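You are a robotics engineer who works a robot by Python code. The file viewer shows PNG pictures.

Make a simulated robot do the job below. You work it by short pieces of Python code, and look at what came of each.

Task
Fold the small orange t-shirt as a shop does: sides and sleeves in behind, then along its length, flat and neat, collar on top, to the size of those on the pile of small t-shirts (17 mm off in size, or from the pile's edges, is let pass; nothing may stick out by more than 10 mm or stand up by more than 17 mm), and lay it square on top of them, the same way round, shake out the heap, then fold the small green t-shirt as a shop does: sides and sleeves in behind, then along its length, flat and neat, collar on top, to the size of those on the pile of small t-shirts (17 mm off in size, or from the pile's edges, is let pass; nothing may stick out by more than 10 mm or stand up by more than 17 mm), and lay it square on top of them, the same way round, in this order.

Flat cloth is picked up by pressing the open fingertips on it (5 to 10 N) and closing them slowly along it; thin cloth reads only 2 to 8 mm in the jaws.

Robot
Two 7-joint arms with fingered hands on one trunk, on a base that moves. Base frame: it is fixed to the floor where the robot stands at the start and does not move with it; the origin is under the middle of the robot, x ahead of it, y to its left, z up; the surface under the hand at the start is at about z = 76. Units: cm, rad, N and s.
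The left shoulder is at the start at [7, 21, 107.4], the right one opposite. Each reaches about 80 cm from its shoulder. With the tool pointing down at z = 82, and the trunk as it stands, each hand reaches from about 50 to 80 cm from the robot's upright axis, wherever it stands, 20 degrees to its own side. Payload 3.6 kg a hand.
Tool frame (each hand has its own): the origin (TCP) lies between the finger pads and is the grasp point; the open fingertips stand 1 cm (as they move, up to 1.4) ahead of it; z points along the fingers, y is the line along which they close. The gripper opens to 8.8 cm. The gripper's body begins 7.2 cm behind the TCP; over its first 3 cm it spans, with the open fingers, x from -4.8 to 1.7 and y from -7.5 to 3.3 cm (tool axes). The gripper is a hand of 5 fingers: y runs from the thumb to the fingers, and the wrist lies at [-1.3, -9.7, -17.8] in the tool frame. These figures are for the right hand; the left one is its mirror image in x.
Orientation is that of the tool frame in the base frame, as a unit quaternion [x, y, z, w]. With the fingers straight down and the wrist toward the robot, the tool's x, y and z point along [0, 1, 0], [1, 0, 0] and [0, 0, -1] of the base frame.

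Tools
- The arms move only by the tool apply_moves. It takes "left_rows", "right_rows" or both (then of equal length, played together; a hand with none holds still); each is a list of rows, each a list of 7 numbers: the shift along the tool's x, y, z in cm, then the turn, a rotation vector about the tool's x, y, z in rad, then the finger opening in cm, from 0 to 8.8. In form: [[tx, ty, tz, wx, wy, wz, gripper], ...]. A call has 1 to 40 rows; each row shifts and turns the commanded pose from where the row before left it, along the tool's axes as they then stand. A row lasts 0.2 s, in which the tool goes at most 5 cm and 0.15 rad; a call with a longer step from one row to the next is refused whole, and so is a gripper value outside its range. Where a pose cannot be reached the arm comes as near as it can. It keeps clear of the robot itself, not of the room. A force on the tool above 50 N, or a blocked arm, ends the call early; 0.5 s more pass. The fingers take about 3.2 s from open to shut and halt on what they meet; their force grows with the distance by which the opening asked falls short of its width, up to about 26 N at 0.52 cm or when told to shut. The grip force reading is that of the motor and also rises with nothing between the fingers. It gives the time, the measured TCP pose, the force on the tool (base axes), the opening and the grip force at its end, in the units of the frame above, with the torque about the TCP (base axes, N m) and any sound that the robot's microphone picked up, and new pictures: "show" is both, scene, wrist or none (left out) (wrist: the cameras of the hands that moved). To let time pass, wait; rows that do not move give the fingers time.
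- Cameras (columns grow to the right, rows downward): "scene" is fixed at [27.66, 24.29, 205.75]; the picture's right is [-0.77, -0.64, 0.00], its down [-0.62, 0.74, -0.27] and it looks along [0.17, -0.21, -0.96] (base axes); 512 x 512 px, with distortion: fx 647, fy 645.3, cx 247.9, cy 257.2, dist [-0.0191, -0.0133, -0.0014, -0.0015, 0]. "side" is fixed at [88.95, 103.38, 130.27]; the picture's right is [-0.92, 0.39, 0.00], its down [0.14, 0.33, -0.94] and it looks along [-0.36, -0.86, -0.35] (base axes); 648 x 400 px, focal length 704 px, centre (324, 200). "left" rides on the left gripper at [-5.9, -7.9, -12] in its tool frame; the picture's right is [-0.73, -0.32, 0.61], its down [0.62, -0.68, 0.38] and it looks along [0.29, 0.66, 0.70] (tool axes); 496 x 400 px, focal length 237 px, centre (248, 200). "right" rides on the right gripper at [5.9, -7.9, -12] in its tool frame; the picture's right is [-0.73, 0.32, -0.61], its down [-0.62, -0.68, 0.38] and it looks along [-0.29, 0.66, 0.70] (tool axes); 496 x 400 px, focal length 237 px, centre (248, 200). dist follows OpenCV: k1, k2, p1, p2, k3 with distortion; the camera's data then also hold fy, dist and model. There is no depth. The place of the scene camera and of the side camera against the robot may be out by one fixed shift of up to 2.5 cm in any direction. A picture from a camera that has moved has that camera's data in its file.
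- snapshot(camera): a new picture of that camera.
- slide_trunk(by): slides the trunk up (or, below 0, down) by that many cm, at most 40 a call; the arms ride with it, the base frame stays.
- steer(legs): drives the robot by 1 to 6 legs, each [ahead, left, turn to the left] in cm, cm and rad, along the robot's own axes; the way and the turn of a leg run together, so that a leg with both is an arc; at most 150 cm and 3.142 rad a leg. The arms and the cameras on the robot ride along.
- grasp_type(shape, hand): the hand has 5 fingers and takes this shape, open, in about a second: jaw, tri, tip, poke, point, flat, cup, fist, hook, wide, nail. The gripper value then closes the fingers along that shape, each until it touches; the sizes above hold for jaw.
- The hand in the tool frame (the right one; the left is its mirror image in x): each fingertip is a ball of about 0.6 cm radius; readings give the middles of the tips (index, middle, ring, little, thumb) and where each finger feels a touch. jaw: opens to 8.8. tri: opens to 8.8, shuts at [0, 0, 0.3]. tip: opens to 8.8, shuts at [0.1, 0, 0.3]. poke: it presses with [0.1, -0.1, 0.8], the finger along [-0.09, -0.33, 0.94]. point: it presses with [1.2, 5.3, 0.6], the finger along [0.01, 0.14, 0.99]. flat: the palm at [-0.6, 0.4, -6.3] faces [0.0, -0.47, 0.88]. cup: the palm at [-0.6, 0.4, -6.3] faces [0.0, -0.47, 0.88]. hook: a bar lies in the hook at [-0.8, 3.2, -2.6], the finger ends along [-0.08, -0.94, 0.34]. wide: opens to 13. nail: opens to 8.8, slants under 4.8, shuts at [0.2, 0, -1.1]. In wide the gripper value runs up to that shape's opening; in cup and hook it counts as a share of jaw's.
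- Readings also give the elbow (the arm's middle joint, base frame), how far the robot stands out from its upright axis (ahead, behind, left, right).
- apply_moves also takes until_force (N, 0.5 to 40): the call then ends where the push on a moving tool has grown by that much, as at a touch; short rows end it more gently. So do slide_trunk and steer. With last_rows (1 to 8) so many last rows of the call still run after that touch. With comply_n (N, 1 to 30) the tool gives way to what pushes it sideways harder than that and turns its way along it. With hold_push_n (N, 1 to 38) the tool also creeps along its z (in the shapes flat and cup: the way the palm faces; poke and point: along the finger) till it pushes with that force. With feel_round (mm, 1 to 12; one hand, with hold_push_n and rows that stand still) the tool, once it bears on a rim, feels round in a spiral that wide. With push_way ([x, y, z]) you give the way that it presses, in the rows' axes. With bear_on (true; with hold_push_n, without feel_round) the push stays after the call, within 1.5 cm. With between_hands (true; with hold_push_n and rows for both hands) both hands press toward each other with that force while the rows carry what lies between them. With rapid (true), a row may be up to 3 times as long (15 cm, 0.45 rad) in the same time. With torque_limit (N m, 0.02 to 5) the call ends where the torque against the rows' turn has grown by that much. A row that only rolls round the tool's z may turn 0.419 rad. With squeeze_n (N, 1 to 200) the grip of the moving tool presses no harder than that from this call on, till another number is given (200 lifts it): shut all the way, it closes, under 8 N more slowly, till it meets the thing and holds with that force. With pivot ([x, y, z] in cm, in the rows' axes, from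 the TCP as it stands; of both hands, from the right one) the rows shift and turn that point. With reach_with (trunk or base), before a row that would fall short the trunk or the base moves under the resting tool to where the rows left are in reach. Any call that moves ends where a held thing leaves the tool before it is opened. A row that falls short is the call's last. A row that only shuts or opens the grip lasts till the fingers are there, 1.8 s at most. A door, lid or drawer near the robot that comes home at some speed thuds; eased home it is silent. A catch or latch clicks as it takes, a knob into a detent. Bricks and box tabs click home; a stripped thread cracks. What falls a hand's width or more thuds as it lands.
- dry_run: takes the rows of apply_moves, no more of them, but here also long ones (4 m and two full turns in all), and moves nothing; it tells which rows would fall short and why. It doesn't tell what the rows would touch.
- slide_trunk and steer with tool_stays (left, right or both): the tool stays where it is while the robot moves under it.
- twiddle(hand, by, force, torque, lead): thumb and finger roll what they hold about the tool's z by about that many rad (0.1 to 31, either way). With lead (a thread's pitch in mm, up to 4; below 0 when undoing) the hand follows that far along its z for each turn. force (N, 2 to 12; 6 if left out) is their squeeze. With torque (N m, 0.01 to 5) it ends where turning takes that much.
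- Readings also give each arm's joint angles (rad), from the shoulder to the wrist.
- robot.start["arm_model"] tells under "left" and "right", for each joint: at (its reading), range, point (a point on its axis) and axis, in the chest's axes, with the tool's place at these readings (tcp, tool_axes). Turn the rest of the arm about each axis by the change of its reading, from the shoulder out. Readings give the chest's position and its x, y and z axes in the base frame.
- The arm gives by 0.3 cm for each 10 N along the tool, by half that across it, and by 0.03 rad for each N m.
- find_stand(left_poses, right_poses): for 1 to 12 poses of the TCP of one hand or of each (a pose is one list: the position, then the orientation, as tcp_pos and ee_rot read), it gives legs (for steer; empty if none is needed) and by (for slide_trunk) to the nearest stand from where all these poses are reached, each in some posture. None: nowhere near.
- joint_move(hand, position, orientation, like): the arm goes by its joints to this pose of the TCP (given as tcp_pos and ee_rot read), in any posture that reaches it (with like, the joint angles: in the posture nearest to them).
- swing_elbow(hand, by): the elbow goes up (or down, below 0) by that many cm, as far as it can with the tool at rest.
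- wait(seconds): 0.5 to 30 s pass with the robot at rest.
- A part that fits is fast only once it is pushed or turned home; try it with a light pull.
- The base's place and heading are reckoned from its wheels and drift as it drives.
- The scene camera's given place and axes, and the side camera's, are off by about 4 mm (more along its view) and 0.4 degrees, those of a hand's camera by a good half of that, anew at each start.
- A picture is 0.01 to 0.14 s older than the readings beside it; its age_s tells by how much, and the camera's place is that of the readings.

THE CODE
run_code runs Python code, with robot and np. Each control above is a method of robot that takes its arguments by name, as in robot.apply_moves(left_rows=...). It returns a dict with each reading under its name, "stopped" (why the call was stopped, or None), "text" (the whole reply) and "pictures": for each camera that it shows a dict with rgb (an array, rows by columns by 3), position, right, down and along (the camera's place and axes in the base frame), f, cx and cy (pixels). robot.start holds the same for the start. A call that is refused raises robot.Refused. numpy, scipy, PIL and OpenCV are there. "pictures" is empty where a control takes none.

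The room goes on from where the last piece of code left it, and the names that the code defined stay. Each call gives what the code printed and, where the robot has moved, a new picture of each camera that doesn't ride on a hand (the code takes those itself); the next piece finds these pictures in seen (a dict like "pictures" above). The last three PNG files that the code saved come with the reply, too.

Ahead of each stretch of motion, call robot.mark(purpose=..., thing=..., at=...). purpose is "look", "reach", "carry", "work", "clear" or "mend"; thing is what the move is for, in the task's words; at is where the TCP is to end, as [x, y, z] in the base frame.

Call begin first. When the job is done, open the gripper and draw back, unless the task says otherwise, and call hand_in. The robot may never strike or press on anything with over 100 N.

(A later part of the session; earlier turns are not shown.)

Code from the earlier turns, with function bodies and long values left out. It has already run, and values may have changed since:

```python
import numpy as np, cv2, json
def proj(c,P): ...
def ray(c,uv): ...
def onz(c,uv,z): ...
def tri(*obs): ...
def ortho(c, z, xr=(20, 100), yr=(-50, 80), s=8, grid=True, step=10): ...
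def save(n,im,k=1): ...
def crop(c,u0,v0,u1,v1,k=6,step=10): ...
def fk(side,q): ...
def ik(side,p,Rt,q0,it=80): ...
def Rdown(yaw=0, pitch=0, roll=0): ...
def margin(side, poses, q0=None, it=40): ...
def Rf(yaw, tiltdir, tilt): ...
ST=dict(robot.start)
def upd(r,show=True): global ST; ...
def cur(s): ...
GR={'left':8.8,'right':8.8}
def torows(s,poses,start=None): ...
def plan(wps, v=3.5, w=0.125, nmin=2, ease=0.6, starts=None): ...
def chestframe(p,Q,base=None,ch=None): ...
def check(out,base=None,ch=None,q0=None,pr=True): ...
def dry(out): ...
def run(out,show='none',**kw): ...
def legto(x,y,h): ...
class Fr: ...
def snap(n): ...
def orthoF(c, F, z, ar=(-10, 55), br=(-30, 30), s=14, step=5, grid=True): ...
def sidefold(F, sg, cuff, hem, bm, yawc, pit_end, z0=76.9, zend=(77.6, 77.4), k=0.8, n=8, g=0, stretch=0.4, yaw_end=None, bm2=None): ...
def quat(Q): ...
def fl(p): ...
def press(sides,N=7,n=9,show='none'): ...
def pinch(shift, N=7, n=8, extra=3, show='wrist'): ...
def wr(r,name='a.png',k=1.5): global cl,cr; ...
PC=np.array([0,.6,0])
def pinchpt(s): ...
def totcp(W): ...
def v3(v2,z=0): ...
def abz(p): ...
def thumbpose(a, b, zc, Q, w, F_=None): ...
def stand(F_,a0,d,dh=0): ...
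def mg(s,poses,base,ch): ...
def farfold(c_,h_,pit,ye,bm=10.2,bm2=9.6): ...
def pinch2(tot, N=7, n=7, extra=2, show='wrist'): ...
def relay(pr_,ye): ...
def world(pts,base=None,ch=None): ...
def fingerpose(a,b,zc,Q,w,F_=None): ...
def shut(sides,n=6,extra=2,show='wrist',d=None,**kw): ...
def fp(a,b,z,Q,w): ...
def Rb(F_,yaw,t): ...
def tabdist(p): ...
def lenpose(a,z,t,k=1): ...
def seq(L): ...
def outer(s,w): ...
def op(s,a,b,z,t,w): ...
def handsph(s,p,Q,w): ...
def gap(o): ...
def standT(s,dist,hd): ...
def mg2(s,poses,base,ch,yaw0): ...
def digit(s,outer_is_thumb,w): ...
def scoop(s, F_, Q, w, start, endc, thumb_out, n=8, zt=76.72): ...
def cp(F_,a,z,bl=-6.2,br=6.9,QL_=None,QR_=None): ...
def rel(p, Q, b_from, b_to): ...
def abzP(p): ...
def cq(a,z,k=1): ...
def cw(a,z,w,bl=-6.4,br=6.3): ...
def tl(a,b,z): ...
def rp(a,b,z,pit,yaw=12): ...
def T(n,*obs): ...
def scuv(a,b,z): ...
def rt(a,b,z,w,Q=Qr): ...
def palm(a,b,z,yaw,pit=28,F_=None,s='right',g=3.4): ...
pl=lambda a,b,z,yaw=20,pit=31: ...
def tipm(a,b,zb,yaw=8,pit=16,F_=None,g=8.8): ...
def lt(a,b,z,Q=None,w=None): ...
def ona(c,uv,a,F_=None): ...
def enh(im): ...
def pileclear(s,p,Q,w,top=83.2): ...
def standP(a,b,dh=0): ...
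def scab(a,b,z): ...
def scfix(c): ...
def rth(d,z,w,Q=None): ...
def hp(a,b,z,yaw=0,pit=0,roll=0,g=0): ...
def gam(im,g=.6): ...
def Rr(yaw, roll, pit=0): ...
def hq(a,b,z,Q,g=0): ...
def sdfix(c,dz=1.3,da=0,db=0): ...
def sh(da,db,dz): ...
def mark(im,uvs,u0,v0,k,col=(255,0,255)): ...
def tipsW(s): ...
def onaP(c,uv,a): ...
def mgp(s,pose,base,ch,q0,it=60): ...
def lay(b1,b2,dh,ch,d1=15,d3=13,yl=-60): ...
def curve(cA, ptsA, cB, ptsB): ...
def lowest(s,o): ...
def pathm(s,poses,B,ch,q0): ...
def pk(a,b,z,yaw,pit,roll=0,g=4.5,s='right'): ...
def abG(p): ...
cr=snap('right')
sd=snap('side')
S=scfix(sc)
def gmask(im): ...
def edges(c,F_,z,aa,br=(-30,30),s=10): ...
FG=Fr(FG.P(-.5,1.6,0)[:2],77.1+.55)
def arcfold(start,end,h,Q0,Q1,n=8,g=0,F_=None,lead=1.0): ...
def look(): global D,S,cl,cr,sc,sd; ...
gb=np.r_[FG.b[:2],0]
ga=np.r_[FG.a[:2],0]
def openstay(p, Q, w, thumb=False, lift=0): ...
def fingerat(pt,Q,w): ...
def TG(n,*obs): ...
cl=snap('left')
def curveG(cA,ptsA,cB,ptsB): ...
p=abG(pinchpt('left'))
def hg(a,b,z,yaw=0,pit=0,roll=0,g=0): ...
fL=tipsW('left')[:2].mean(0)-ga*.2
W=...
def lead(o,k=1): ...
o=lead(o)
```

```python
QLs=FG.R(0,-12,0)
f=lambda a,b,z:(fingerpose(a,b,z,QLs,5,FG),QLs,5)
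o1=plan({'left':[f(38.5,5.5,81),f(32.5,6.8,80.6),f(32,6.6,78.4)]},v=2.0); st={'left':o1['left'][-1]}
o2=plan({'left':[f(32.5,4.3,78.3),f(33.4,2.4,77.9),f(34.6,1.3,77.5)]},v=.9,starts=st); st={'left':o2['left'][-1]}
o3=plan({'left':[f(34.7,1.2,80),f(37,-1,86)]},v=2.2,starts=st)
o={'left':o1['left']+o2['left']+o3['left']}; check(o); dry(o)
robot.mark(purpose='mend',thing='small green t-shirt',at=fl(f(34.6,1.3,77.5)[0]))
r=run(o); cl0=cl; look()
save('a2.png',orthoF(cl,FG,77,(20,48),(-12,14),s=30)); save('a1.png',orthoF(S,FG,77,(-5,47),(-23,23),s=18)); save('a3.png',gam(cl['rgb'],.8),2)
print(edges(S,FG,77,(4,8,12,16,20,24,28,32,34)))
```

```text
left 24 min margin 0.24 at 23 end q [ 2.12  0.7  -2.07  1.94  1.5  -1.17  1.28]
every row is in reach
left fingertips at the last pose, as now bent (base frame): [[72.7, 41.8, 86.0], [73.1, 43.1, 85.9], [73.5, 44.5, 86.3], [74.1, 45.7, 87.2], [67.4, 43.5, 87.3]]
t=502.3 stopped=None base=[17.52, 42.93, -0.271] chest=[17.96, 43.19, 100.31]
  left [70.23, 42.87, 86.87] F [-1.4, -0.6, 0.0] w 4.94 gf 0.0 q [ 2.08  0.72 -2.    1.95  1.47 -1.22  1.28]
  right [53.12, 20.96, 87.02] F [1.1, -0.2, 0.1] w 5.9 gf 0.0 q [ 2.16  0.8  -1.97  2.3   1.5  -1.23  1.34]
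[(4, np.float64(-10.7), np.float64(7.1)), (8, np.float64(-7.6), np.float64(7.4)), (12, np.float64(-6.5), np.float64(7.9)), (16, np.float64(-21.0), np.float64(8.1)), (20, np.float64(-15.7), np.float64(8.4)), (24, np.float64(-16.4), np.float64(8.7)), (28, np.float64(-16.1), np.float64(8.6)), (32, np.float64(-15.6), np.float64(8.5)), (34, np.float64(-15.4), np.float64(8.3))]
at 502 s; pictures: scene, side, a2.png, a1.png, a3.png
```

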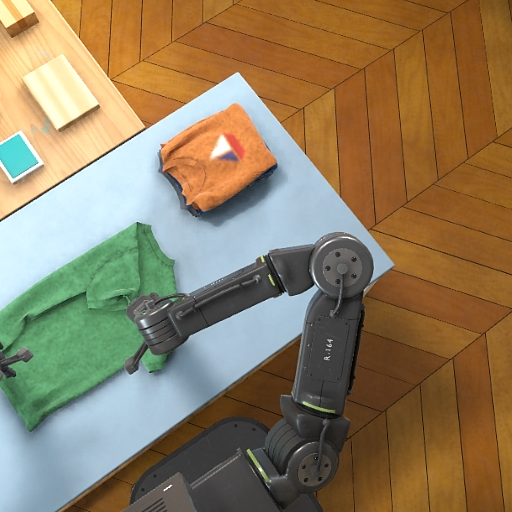

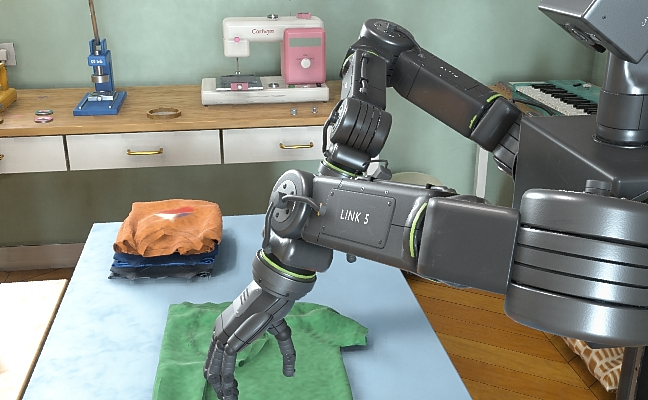

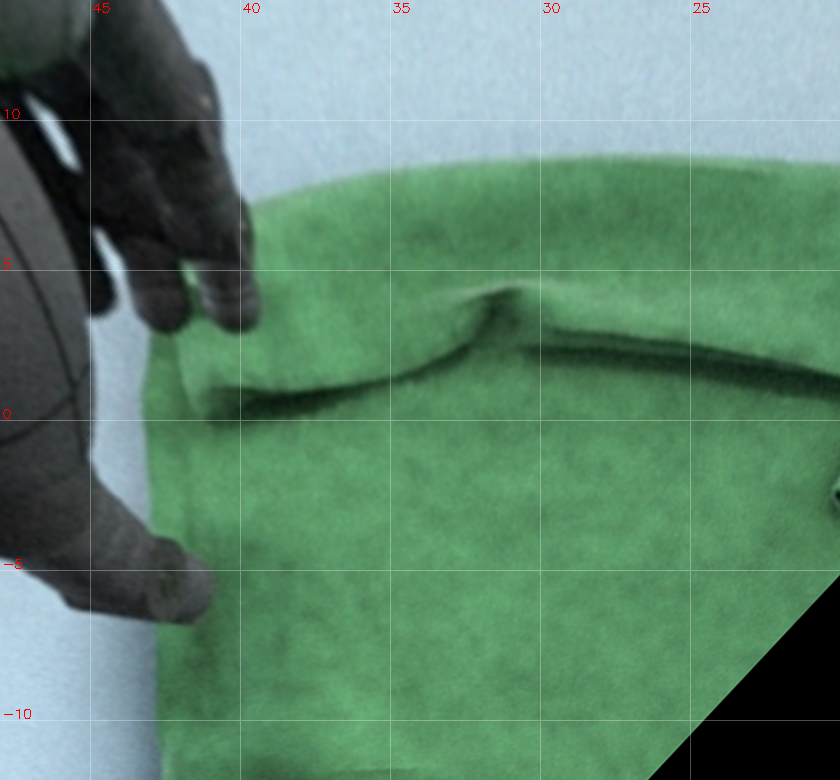

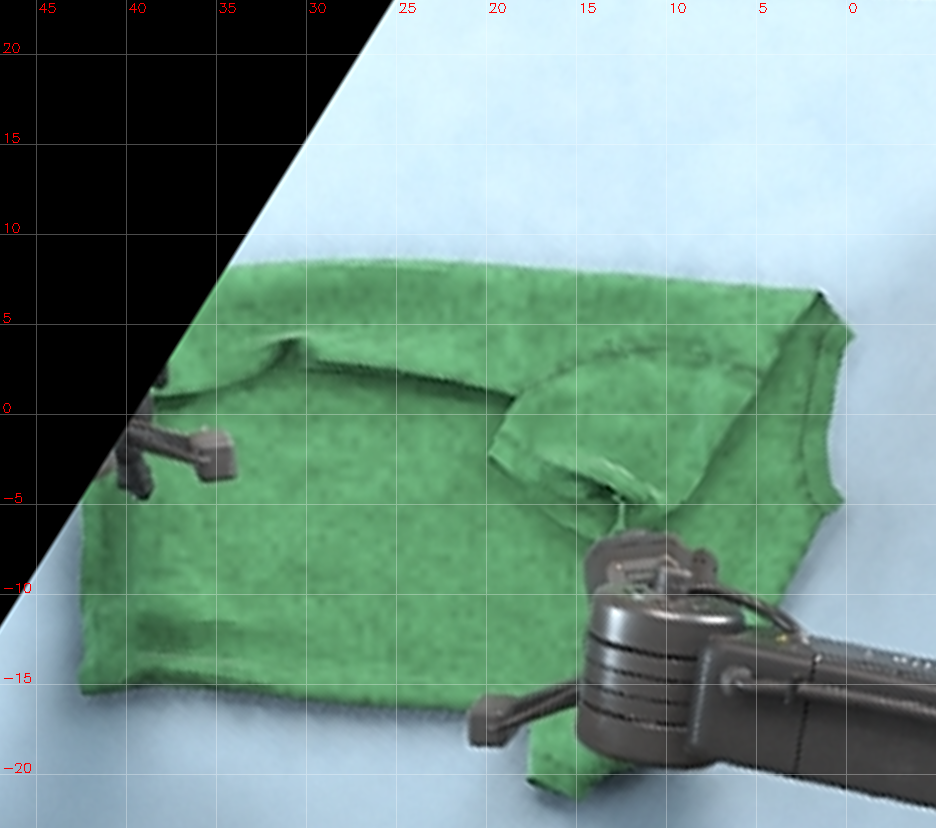

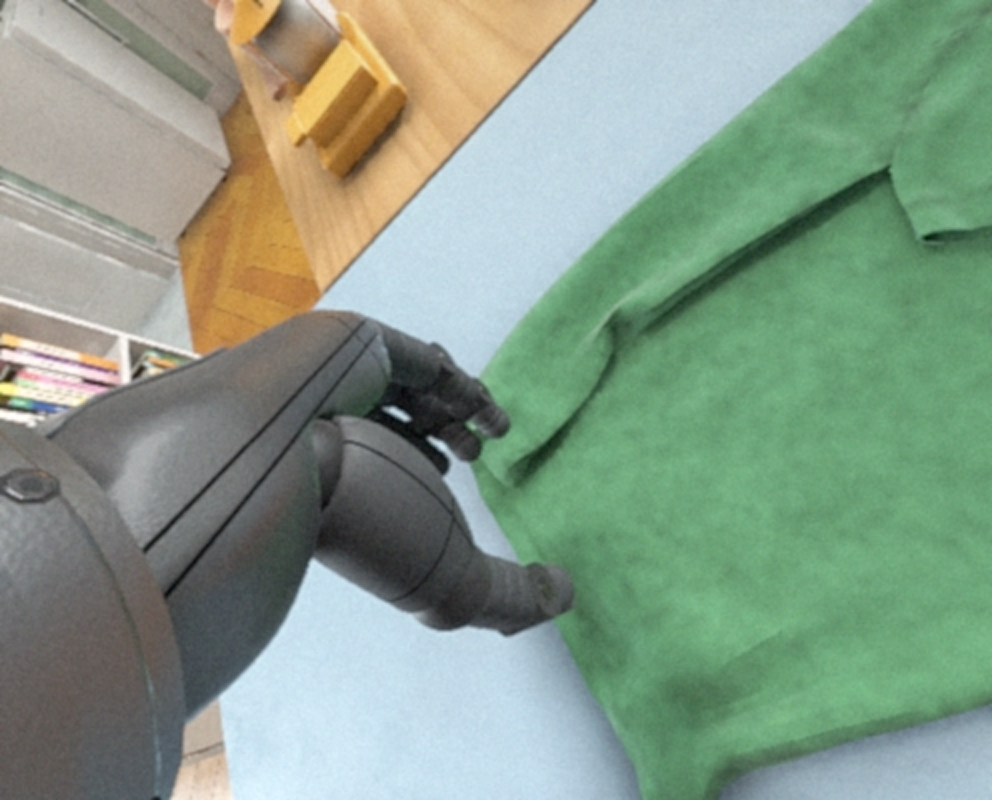

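```python
qR0=ST['right_joint angles']; qL0=ST['left_joint angles']
print(abzP(FG.P(10,-23,0)),abzP(FG.P(10,5,0)),abzP(FG.P(41,-15,0)))
for ch in (100,108):
  for bb in (-72,-76,-80):
    B=standP(50,bb)
    print(ch,bb,'start',[[round(float(mgp('right',(FG.P(10,-22.5,77),FG.R(yaw,pit)),B,ch,qR0)[0]),2) for pit in (0,15,30)] for yaw in (0,20,40)],
      'end',[round(float(mgp('right',(FG.P(10,5,79),FG.R(0,pit)),B,ch,qR0)[0]),2) for pit in (0,-15,-30)])
save('a1.png',crop(gam(cr['rgb'],.7),95,195,270,310,k=6)); save('a2.png',crop(gam(sd['rgb'],.7),310,295,385,365,k=12))
```

```text
[ 38.78 -32.44   0.  ] [40.46 -4.49  0.  ] [ 70.2  -26.32   0.  ]
100 -72 start [[0.04, -4.73, -6.3], [0.05, -4.36, -6.29], [0.12, 0.04, 0.03]] end [0.41, 0.31, -1.38]
100 -76 start [[0.18, 0.06, -0.32], [0.2, 0.07, 0.03], [0.27, 0.18, 0.16]] end [0.45, -0.31, -4.91]
100 -80 start [[0.25, 0.14, 0.14], [0.35, 0.22, 0.16], [0.43, 0.33, 0.29]] end [0.42, -3.8, -8.43]
108 -72 start [[0.12, -2.68, 0.1], [0.15, 0.09, 0.11], [0.22, 0.17, 0.21]] end [0.49, 0.38, -1.9]
108 -76 start [[0.19, 0.02, 0.2], [0.29, 0.21, 0.21], [0.36, 0.3, 0.32]] end [0.56, -0.93, -5.55]
108 -80 start [[0.25, 0.13, 0.31], [0.43, 0.34, 0.33], [0.51, 0.44, 0.45]] end [-0.4, -4.53, -8.85]
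at 502 s; pictures: a1.png, a2.png
```

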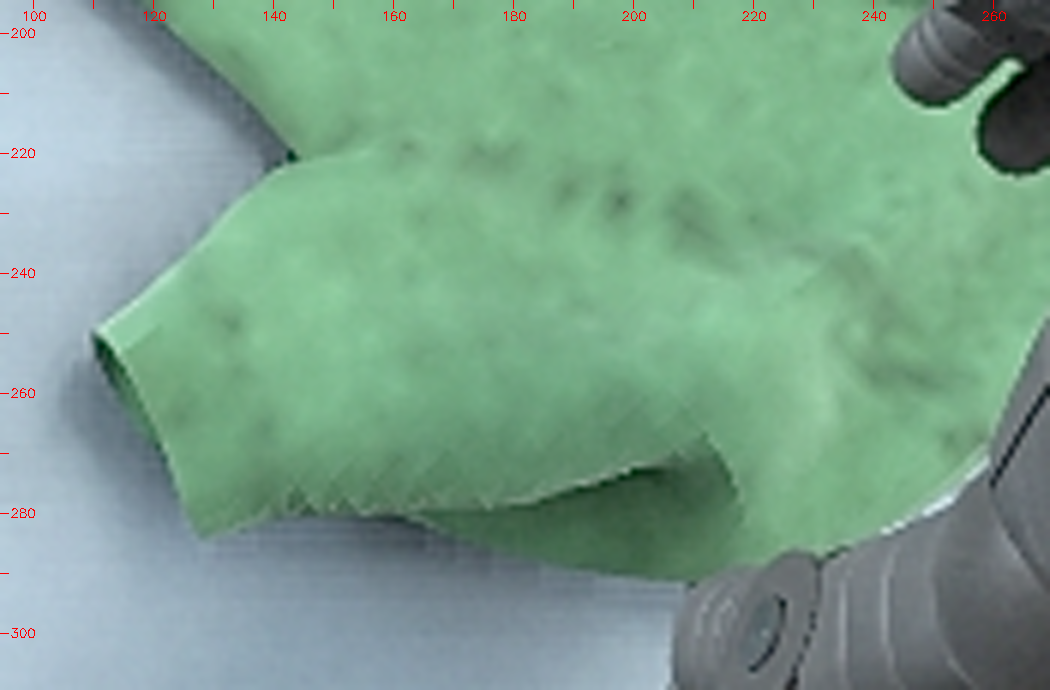

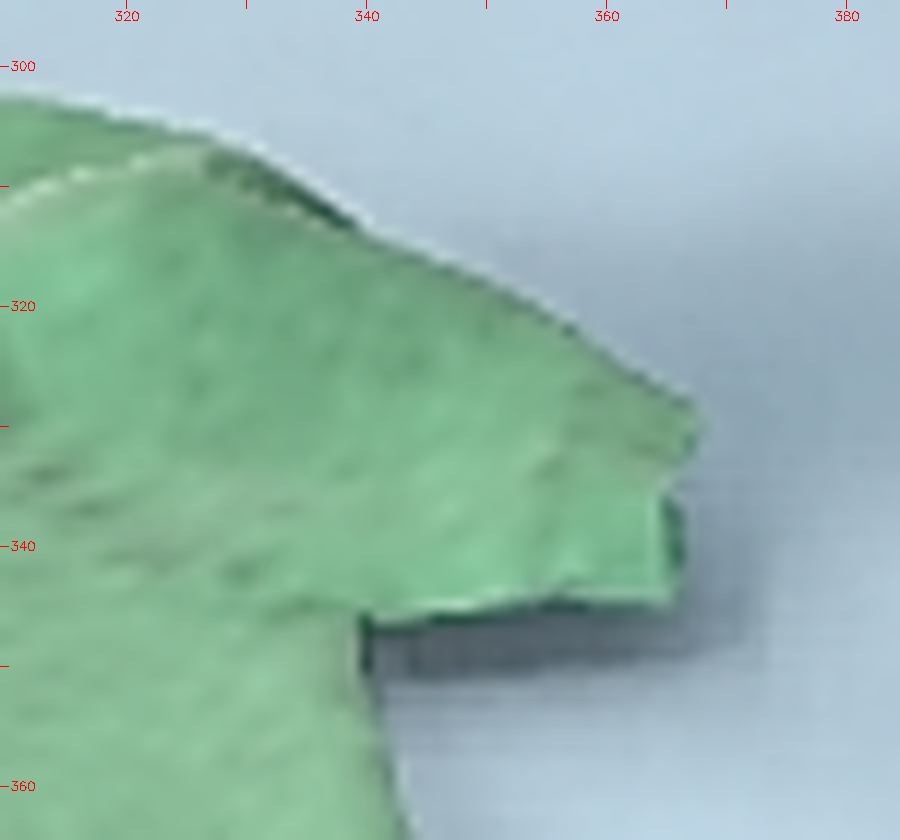

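```python
D=sdfix(sd,1.3,0,-.3)
TG('low corner',(D,(365,345)),(cr,(110,250))); TG('fold corner',(D,(367,329)),(cr,(128,284)))
for uv in ((163,280),(180,285),(200,284),(212,290)): print(abG(onz(cr,uv,76.4)).round(1))
B=standP(51.5,-73); leg=legto(*B); print(leg)
robot.mark(purpose='reach',thing='small green t-shirt',at=fl(FG.P(11.5,-16,79)))
r=upd(robot.steer(legs=[leg]))
r=upd(robot.slide_trunk(by=6))
Qt=FG.R(25,18,0)
W={'right':[(thumbpose(11,-21.5,86,FG.R(18,4,0),5.5,FG),FG.R(18,4,0),5.5),(thumbpose(11.3,-19.8,79.5,Qt,5,FG),Qt,5)],
   'left':[(FG.P(37,-12,91),FG.R(0,-8,0),5),(FG.P(37,-14,87),FG.R(0,-5,0),5)]}
o=plan(W,v=2.5); check(o); d=dry(o)
if 'every row' in d['text']:
    r=run(o); look()
    save('a1.png',orthoF(S,FG,76.5,(-5,47),(-27,13),s=18)); save('a2.png',np.hstack([orthoF(cl,FG,76.5,(25,47),(-27,13),s=18),orthoF(cr,FG,76.5,(0,25),(-27,13),s=18)])); save('a3.png',crop(gam(cr['rgb'],.75),110,180,310,360,k=5,step=20))
```

```text
low corner [ 17.47 -20.31  77.52] [0.2 0.2]
fold corner [ 14.55 -21.4   78.24] [0.29 0.29]
[ 12.2 -19.7  76.4]
[ 10.5 -19.2  76.4]
[  8.9 -17.9  76.4]
[  7.5 -17.7  76.4]
[-7.2138135765086195, -1.0873405697344276, -0.0047620218151039895]
t=503.7 stopped=None base=[10.37, 44.19, -0.29] chest=[10.51, 44.22, 100.32]
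  left [62.78, 43.64, 86.98] F [-0.6, -0.5, -0.2] w 4.94 gf 0.1 q [ 2.08  0.72 -2.    1.95  1.47 -1.23  1.28]
  right [45.55, 21.83, 87.1] F [0.4, 0.3, -0.1] w 5.9 gf 0.0 q [ 2.16  0.8  -1.97  2.3   1.5  -1.23  1.34]
t=505.0 stopped=None base=[10.36, 44.19, -0.29] chest=[10.64, 44.19, 106.25]
  left [62.86, 43.62, 92.79] F [-0.1, -0.2, -1.2] w 4.94 gf 0.1 q [ 2.08  0.72 -2.    1.95  1.47 -1.22  1.28]
  right [45.66, 21.84, 92.92] F [0.5, 0.1, 0.0] w 5.9 gf 0.1 q [ 2.16  0.8  -1.97  2.3   1.5  -1.23  1.34]
right 8 min margin 0.18 at 4 end q [ 1.3   1.   -1.72  2.31  0.28 -0.88  1.27]
left 8 min margin 0.23 at 7 end q [ 1.99  0.81 -2.08  2.18  1.11 -1.19  1.57]
every row is in reach
left fingertips at the last pose, as now bent (base frame): [[63.2, 43.9, 86.5], [63.6, 45.2, 86.4], [63.9, 46.6, 86.8], [64.5, 47.8, 87.8], [57.4, 45.7, 87.1]]
right fingertips at the last pose, as now bent (base frame): [[55.4, 23.0, 81.7], [55.7, 21.7, 81.7], [55.9, 20.3, 82.0], [56.0, 19.0, 83.1], [48.8, 21.0, 79.5]]
t=507.2 stopped=None base=[10.36, 44.19, -0.29] chest=[10.63, 44.19, 106.36]
  left [60.41, 45.02, 87.1] F [0.2, 0.4, 0.4] w 4.94 gf 0.0 q [ 2.    0.8  -2.08  2.18  1.11 -1.18  1.56]
  right [52.03, 21.71, 80.85] F [0.1, 0.4, 0.3] w 4.97 gf 0.1 q [ 1.62  0.95 -2.08  2.32  0.18 -0.83  1.52]
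at 507 s; pictures: scene, side, a1.png, a2.png, a3.png
```

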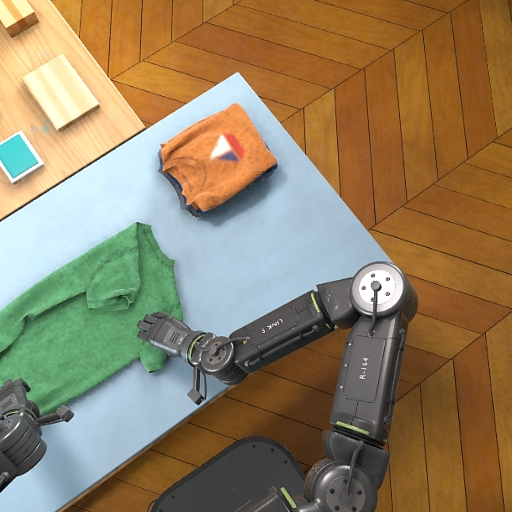

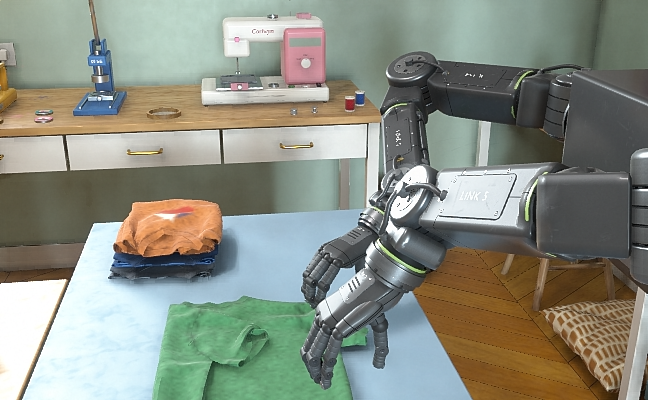

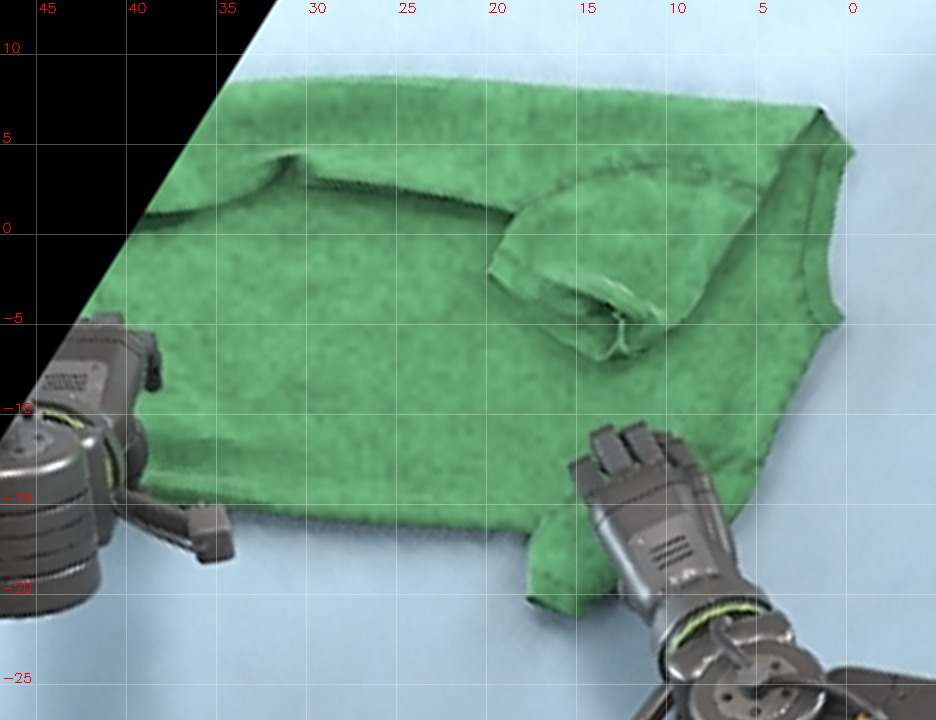

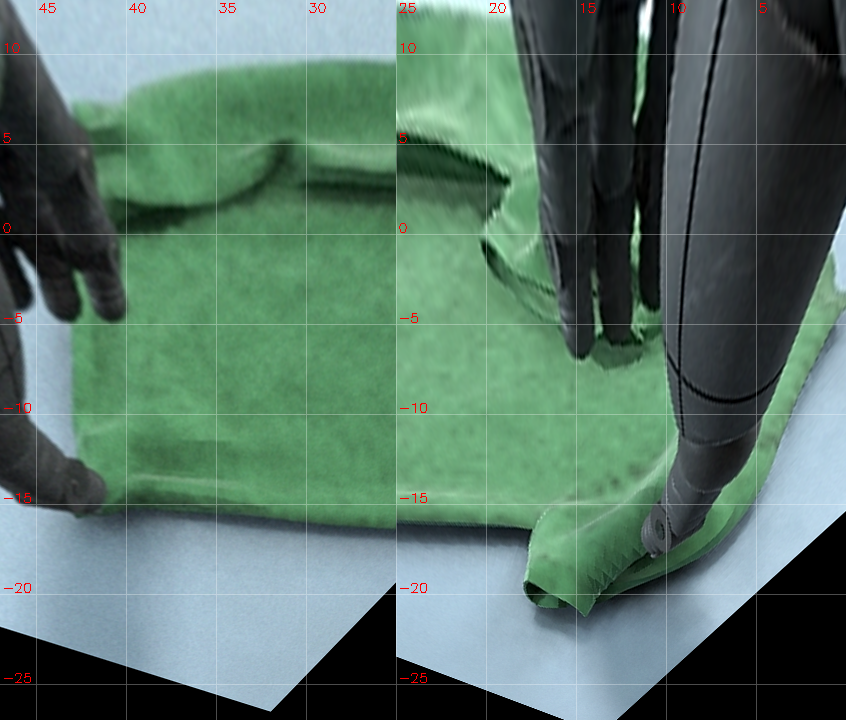

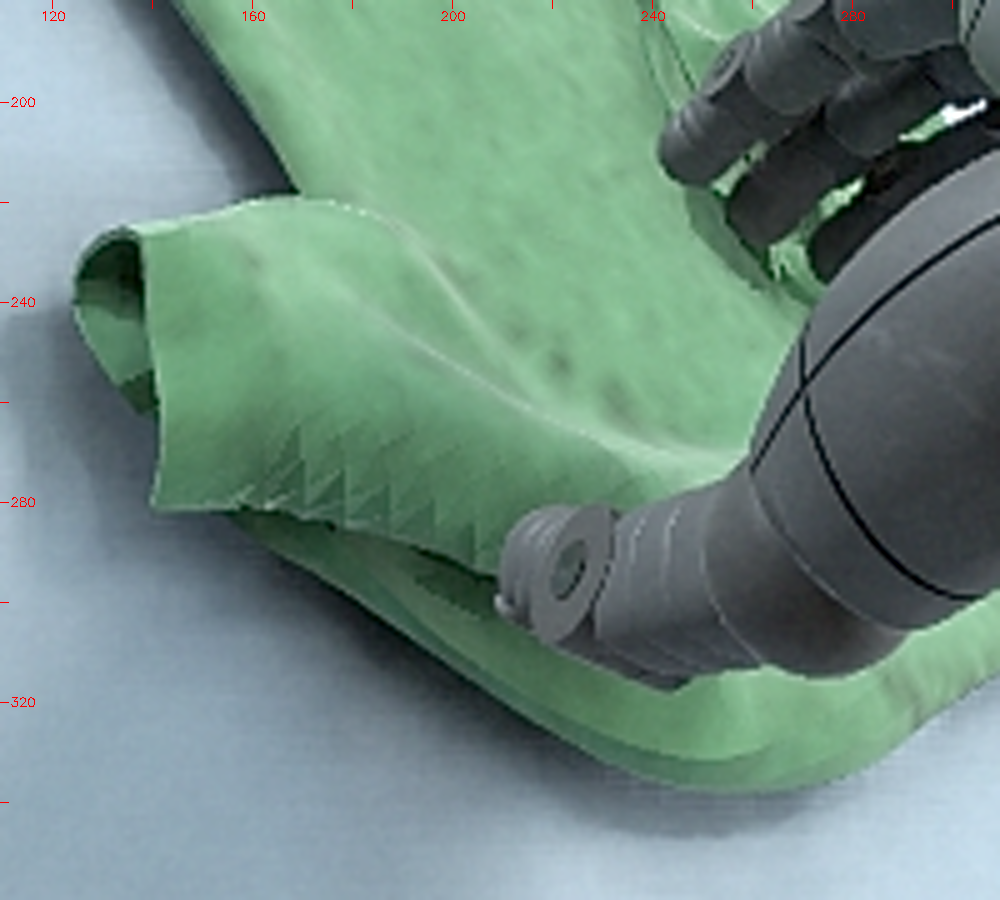

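```python
import inspect
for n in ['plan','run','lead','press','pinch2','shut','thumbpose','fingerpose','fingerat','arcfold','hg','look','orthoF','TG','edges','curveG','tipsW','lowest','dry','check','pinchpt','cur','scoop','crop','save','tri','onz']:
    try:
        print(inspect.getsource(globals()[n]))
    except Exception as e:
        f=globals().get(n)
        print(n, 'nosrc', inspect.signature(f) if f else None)
```

```text
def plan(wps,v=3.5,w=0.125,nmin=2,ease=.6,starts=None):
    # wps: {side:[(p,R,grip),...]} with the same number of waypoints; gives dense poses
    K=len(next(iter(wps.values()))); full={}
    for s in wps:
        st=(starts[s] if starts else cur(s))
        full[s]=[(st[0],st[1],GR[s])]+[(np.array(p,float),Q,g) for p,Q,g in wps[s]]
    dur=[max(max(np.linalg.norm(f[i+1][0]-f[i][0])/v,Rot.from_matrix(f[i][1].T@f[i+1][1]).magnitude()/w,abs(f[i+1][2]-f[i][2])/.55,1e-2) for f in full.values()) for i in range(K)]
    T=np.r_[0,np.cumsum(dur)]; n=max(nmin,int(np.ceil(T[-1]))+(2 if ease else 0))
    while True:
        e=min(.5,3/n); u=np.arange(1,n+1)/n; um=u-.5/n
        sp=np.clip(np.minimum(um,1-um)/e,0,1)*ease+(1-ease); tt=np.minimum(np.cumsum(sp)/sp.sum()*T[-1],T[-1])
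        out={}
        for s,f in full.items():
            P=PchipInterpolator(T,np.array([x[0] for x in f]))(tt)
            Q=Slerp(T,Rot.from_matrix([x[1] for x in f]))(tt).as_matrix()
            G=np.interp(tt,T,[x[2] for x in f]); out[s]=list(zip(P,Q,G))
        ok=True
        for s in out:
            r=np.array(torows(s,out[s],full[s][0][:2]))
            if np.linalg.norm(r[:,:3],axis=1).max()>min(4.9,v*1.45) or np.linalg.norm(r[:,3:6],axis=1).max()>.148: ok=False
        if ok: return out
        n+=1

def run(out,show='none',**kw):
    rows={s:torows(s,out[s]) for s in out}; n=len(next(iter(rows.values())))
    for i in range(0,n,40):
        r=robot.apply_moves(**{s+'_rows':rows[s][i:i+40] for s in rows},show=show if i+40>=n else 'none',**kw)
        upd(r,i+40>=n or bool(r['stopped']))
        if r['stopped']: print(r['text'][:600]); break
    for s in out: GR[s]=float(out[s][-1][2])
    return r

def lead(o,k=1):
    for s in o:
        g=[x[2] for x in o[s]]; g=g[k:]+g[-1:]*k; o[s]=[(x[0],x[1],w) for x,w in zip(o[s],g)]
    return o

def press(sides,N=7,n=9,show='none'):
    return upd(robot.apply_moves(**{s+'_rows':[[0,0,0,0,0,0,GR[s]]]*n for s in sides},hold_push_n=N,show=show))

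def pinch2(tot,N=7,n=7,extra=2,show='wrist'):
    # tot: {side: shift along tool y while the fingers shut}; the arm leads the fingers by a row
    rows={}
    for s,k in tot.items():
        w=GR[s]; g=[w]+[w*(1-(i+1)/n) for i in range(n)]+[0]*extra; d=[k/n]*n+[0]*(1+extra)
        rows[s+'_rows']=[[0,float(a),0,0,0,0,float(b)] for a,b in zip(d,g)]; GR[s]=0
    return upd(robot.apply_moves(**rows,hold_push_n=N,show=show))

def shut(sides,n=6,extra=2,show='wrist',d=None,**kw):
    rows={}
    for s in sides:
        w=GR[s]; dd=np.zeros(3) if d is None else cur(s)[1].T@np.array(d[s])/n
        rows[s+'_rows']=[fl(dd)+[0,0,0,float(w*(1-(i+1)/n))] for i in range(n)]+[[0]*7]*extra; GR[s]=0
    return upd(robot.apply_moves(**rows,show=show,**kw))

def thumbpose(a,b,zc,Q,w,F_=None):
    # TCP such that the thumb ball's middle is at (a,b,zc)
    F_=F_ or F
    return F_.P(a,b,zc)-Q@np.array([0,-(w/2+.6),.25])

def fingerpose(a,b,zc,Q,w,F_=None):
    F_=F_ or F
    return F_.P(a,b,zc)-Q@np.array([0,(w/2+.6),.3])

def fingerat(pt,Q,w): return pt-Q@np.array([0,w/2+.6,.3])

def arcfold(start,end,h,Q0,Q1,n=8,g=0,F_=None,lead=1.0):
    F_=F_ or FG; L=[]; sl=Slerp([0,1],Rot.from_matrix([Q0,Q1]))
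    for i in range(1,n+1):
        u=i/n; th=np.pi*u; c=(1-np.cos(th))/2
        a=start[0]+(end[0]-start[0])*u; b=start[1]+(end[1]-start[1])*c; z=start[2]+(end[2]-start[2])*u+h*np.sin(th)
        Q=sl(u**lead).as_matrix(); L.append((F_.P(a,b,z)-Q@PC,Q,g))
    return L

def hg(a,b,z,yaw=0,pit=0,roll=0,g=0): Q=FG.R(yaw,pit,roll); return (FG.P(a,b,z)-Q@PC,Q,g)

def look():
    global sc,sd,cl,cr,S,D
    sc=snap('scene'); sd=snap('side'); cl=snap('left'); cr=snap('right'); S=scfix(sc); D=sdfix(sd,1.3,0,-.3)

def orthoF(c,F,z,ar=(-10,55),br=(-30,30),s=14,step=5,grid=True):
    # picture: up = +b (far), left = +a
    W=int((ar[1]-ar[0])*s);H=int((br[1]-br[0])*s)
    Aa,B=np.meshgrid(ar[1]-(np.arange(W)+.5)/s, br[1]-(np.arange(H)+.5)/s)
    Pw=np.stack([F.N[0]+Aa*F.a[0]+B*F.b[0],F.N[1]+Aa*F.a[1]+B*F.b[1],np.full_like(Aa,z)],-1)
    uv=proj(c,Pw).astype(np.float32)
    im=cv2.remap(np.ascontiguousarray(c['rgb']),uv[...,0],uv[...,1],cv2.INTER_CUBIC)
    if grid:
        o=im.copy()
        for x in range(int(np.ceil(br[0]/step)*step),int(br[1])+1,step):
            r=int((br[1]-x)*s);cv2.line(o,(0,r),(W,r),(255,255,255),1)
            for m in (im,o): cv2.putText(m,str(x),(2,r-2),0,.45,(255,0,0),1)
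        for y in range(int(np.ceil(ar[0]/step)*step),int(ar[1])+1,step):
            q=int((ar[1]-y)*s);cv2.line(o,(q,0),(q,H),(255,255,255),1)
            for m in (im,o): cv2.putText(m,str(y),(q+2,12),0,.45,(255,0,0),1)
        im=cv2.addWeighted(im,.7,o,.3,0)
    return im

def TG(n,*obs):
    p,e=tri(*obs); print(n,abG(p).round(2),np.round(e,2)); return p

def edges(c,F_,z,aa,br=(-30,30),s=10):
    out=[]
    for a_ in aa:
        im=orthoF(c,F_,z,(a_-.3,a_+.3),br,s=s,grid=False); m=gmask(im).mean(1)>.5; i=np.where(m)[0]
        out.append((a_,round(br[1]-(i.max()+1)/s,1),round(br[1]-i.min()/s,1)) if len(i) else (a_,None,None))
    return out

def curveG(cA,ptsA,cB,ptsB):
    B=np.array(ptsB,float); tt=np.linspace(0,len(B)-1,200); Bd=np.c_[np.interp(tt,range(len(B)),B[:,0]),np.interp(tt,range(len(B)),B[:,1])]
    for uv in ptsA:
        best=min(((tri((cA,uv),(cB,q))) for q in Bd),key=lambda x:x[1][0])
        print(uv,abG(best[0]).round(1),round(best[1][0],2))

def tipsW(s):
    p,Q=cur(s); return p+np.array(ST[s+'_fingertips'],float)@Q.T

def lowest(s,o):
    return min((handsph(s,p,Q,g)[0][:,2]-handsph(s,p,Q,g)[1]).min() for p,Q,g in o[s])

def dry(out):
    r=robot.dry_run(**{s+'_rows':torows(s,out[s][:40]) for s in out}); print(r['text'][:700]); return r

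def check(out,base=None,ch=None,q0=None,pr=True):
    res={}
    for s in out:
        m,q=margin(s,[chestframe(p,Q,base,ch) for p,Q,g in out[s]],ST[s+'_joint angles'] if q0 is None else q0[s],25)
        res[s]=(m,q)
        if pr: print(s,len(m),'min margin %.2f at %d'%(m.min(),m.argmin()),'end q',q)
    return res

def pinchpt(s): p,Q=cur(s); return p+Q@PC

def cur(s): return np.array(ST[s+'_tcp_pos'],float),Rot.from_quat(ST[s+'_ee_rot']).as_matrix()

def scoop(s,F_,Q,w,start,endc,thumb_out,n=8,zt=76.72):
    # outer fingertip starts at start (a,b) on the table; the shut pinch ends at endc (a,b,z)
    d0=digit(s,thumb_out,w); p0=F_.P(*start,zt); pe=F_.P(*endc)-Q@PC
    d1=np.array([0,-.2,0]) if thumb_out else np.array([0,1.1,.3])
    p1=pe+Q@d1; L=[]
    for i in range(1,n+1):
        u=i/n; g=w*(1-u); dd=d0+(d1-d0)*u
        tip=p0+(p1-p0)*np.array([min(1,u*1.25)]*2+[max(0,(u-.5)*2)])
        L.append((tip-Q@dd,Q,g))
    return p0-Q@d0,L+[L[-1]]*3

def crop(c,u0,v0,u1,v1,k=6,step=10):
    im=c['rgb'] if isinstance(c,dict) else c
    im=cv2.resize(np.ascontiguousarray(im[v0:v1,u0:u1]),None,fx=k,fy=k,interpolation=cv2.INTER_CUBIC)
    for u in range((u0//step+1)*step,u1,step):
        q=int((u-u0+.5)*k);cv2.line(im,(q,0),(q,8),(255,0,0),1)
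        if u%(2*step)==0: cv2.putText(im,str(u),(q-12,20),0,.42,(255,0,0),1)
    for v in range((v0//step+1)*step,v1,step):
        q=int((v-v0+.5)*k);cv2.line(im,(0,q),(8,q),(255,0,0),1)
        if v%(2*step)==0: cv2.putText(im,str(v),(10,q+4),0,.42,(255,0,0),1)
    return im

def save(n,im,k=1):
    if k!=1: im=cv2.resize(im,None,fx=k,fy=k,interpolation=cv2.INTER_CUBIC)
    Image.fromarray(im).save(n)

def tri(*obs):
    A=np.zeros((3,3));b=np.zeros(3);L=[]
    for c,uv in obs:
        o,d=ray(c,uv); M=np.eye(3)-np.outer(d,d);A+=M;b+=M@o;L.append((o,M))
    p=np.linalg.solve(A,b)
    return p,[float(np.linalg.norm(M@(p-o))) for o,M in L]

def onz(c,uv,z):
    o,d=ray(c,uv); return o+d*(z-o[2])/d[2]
at 507 s; pictures: none, as the robot has not moved
```

```python
look()
save('a.png',np.vstack([orthoF(S,FG,77.3,(-5,50),(-28,14),s=16),orthoF(cr,FG,77.3,(-5,50),(-28,14),s=16)]))
save('b.png',np.hstack([cl['rgb'],cr['rgb']]),1.6)
save('c.png',sd['rgb'],2)
print(PC, [abG(t).round(1) for t in tipsW('right')])
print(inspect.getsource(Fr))
```

```text
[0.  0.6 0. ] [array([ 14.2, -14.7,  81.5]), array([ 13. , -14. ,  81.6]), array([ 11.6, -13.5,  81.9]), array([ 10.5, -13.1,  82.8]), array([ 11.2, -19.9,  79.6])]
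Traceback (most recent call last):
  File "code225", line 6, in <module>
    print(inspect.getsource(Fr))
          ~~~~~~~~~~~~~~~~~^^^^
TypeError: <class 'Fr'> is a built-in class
at 507 s; pictures: a.png, b.png, c.png
```

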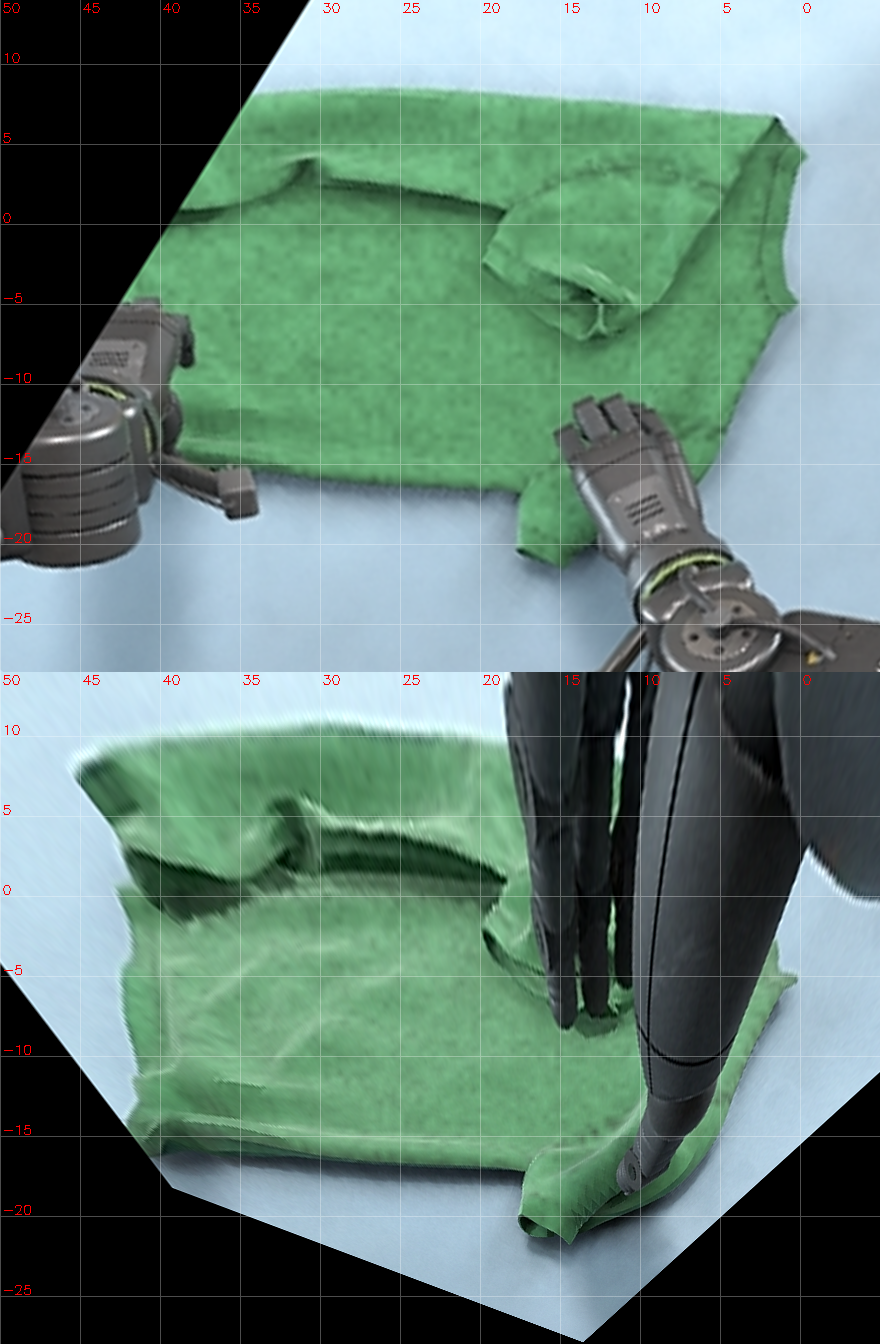

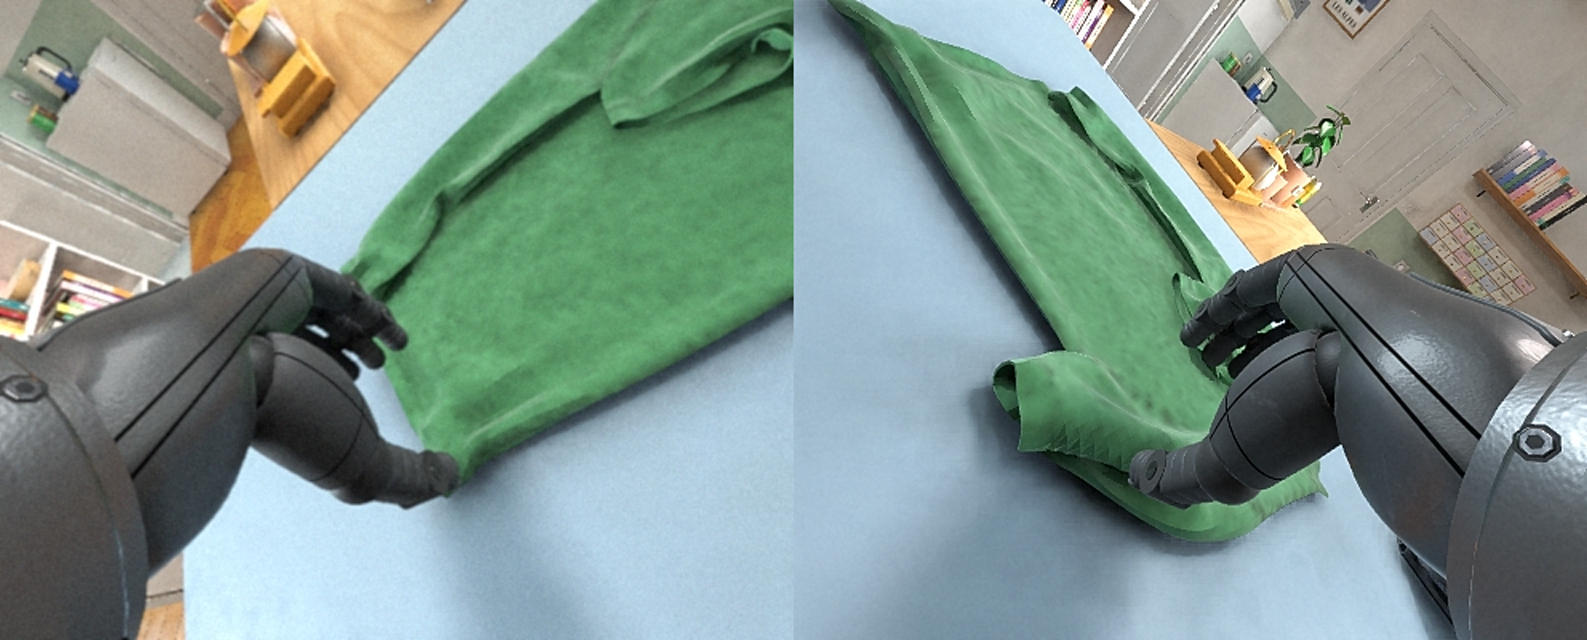

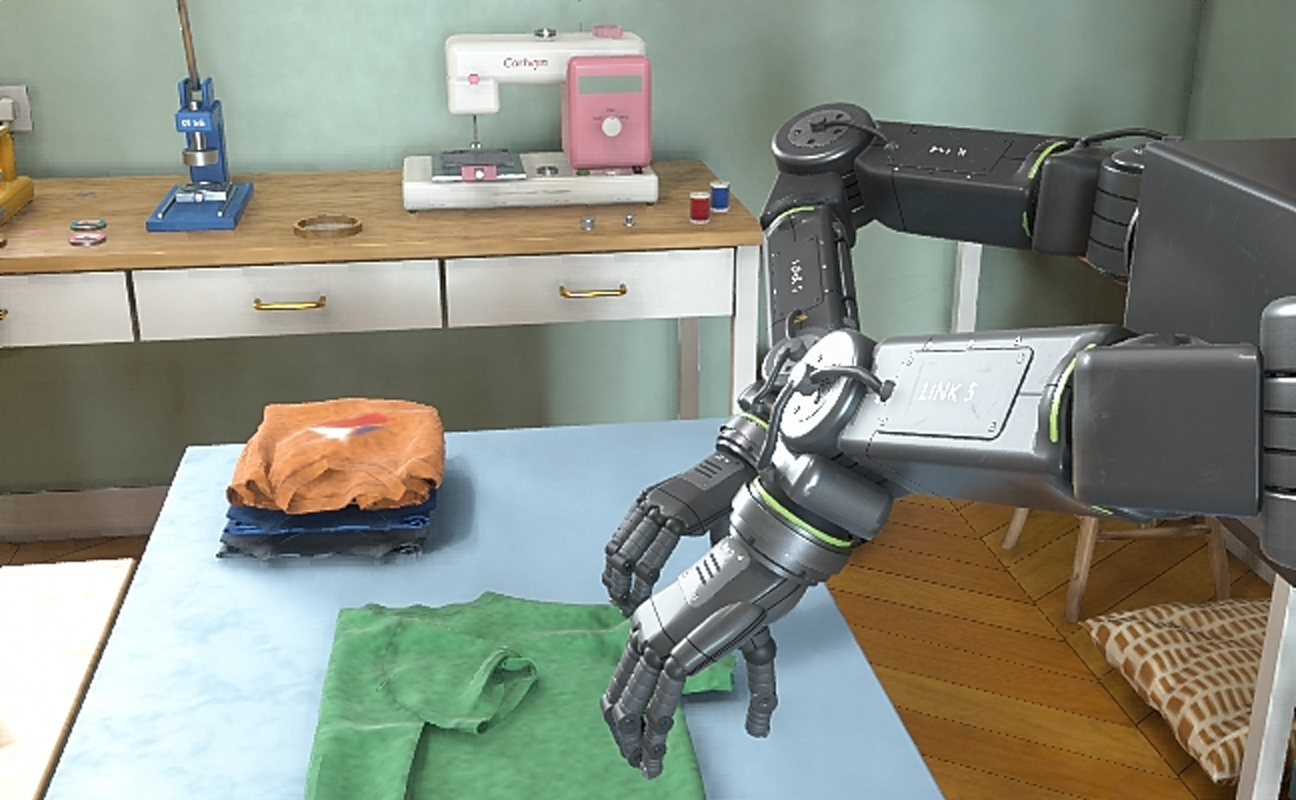

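```python
save('a.png',crop(gam(cr['rgb']) if False else cr,110,200,340,350,k=6))
print(ST['right_tcp_pos'],ST['left_tcp_pos'],GR)
for nm,(a,b,z) in {'p':(11.5,-19.3,77.2),'q':(10.5,-18.8,77.2),'r':(8.8,-22.5,76.2)}.items(): print(nm,proj(cr,FG.P(a,b,z)))
print(FG.R(0,0,0).round(2)); print(FG.a,FG.b)
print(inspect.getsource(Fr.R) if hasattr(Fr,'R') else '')
```

```text
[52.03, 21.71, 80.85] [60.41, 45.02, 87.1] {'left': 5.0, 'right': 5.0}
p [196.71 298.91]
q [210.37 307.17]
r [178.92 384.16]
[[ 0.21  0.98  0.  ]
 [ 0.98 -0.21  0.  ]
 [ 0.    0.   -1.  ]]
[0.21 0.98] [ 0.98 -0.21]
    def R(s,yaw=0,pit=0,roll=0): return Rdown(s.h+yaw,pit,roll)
at 507 s; pictures: a.png
```

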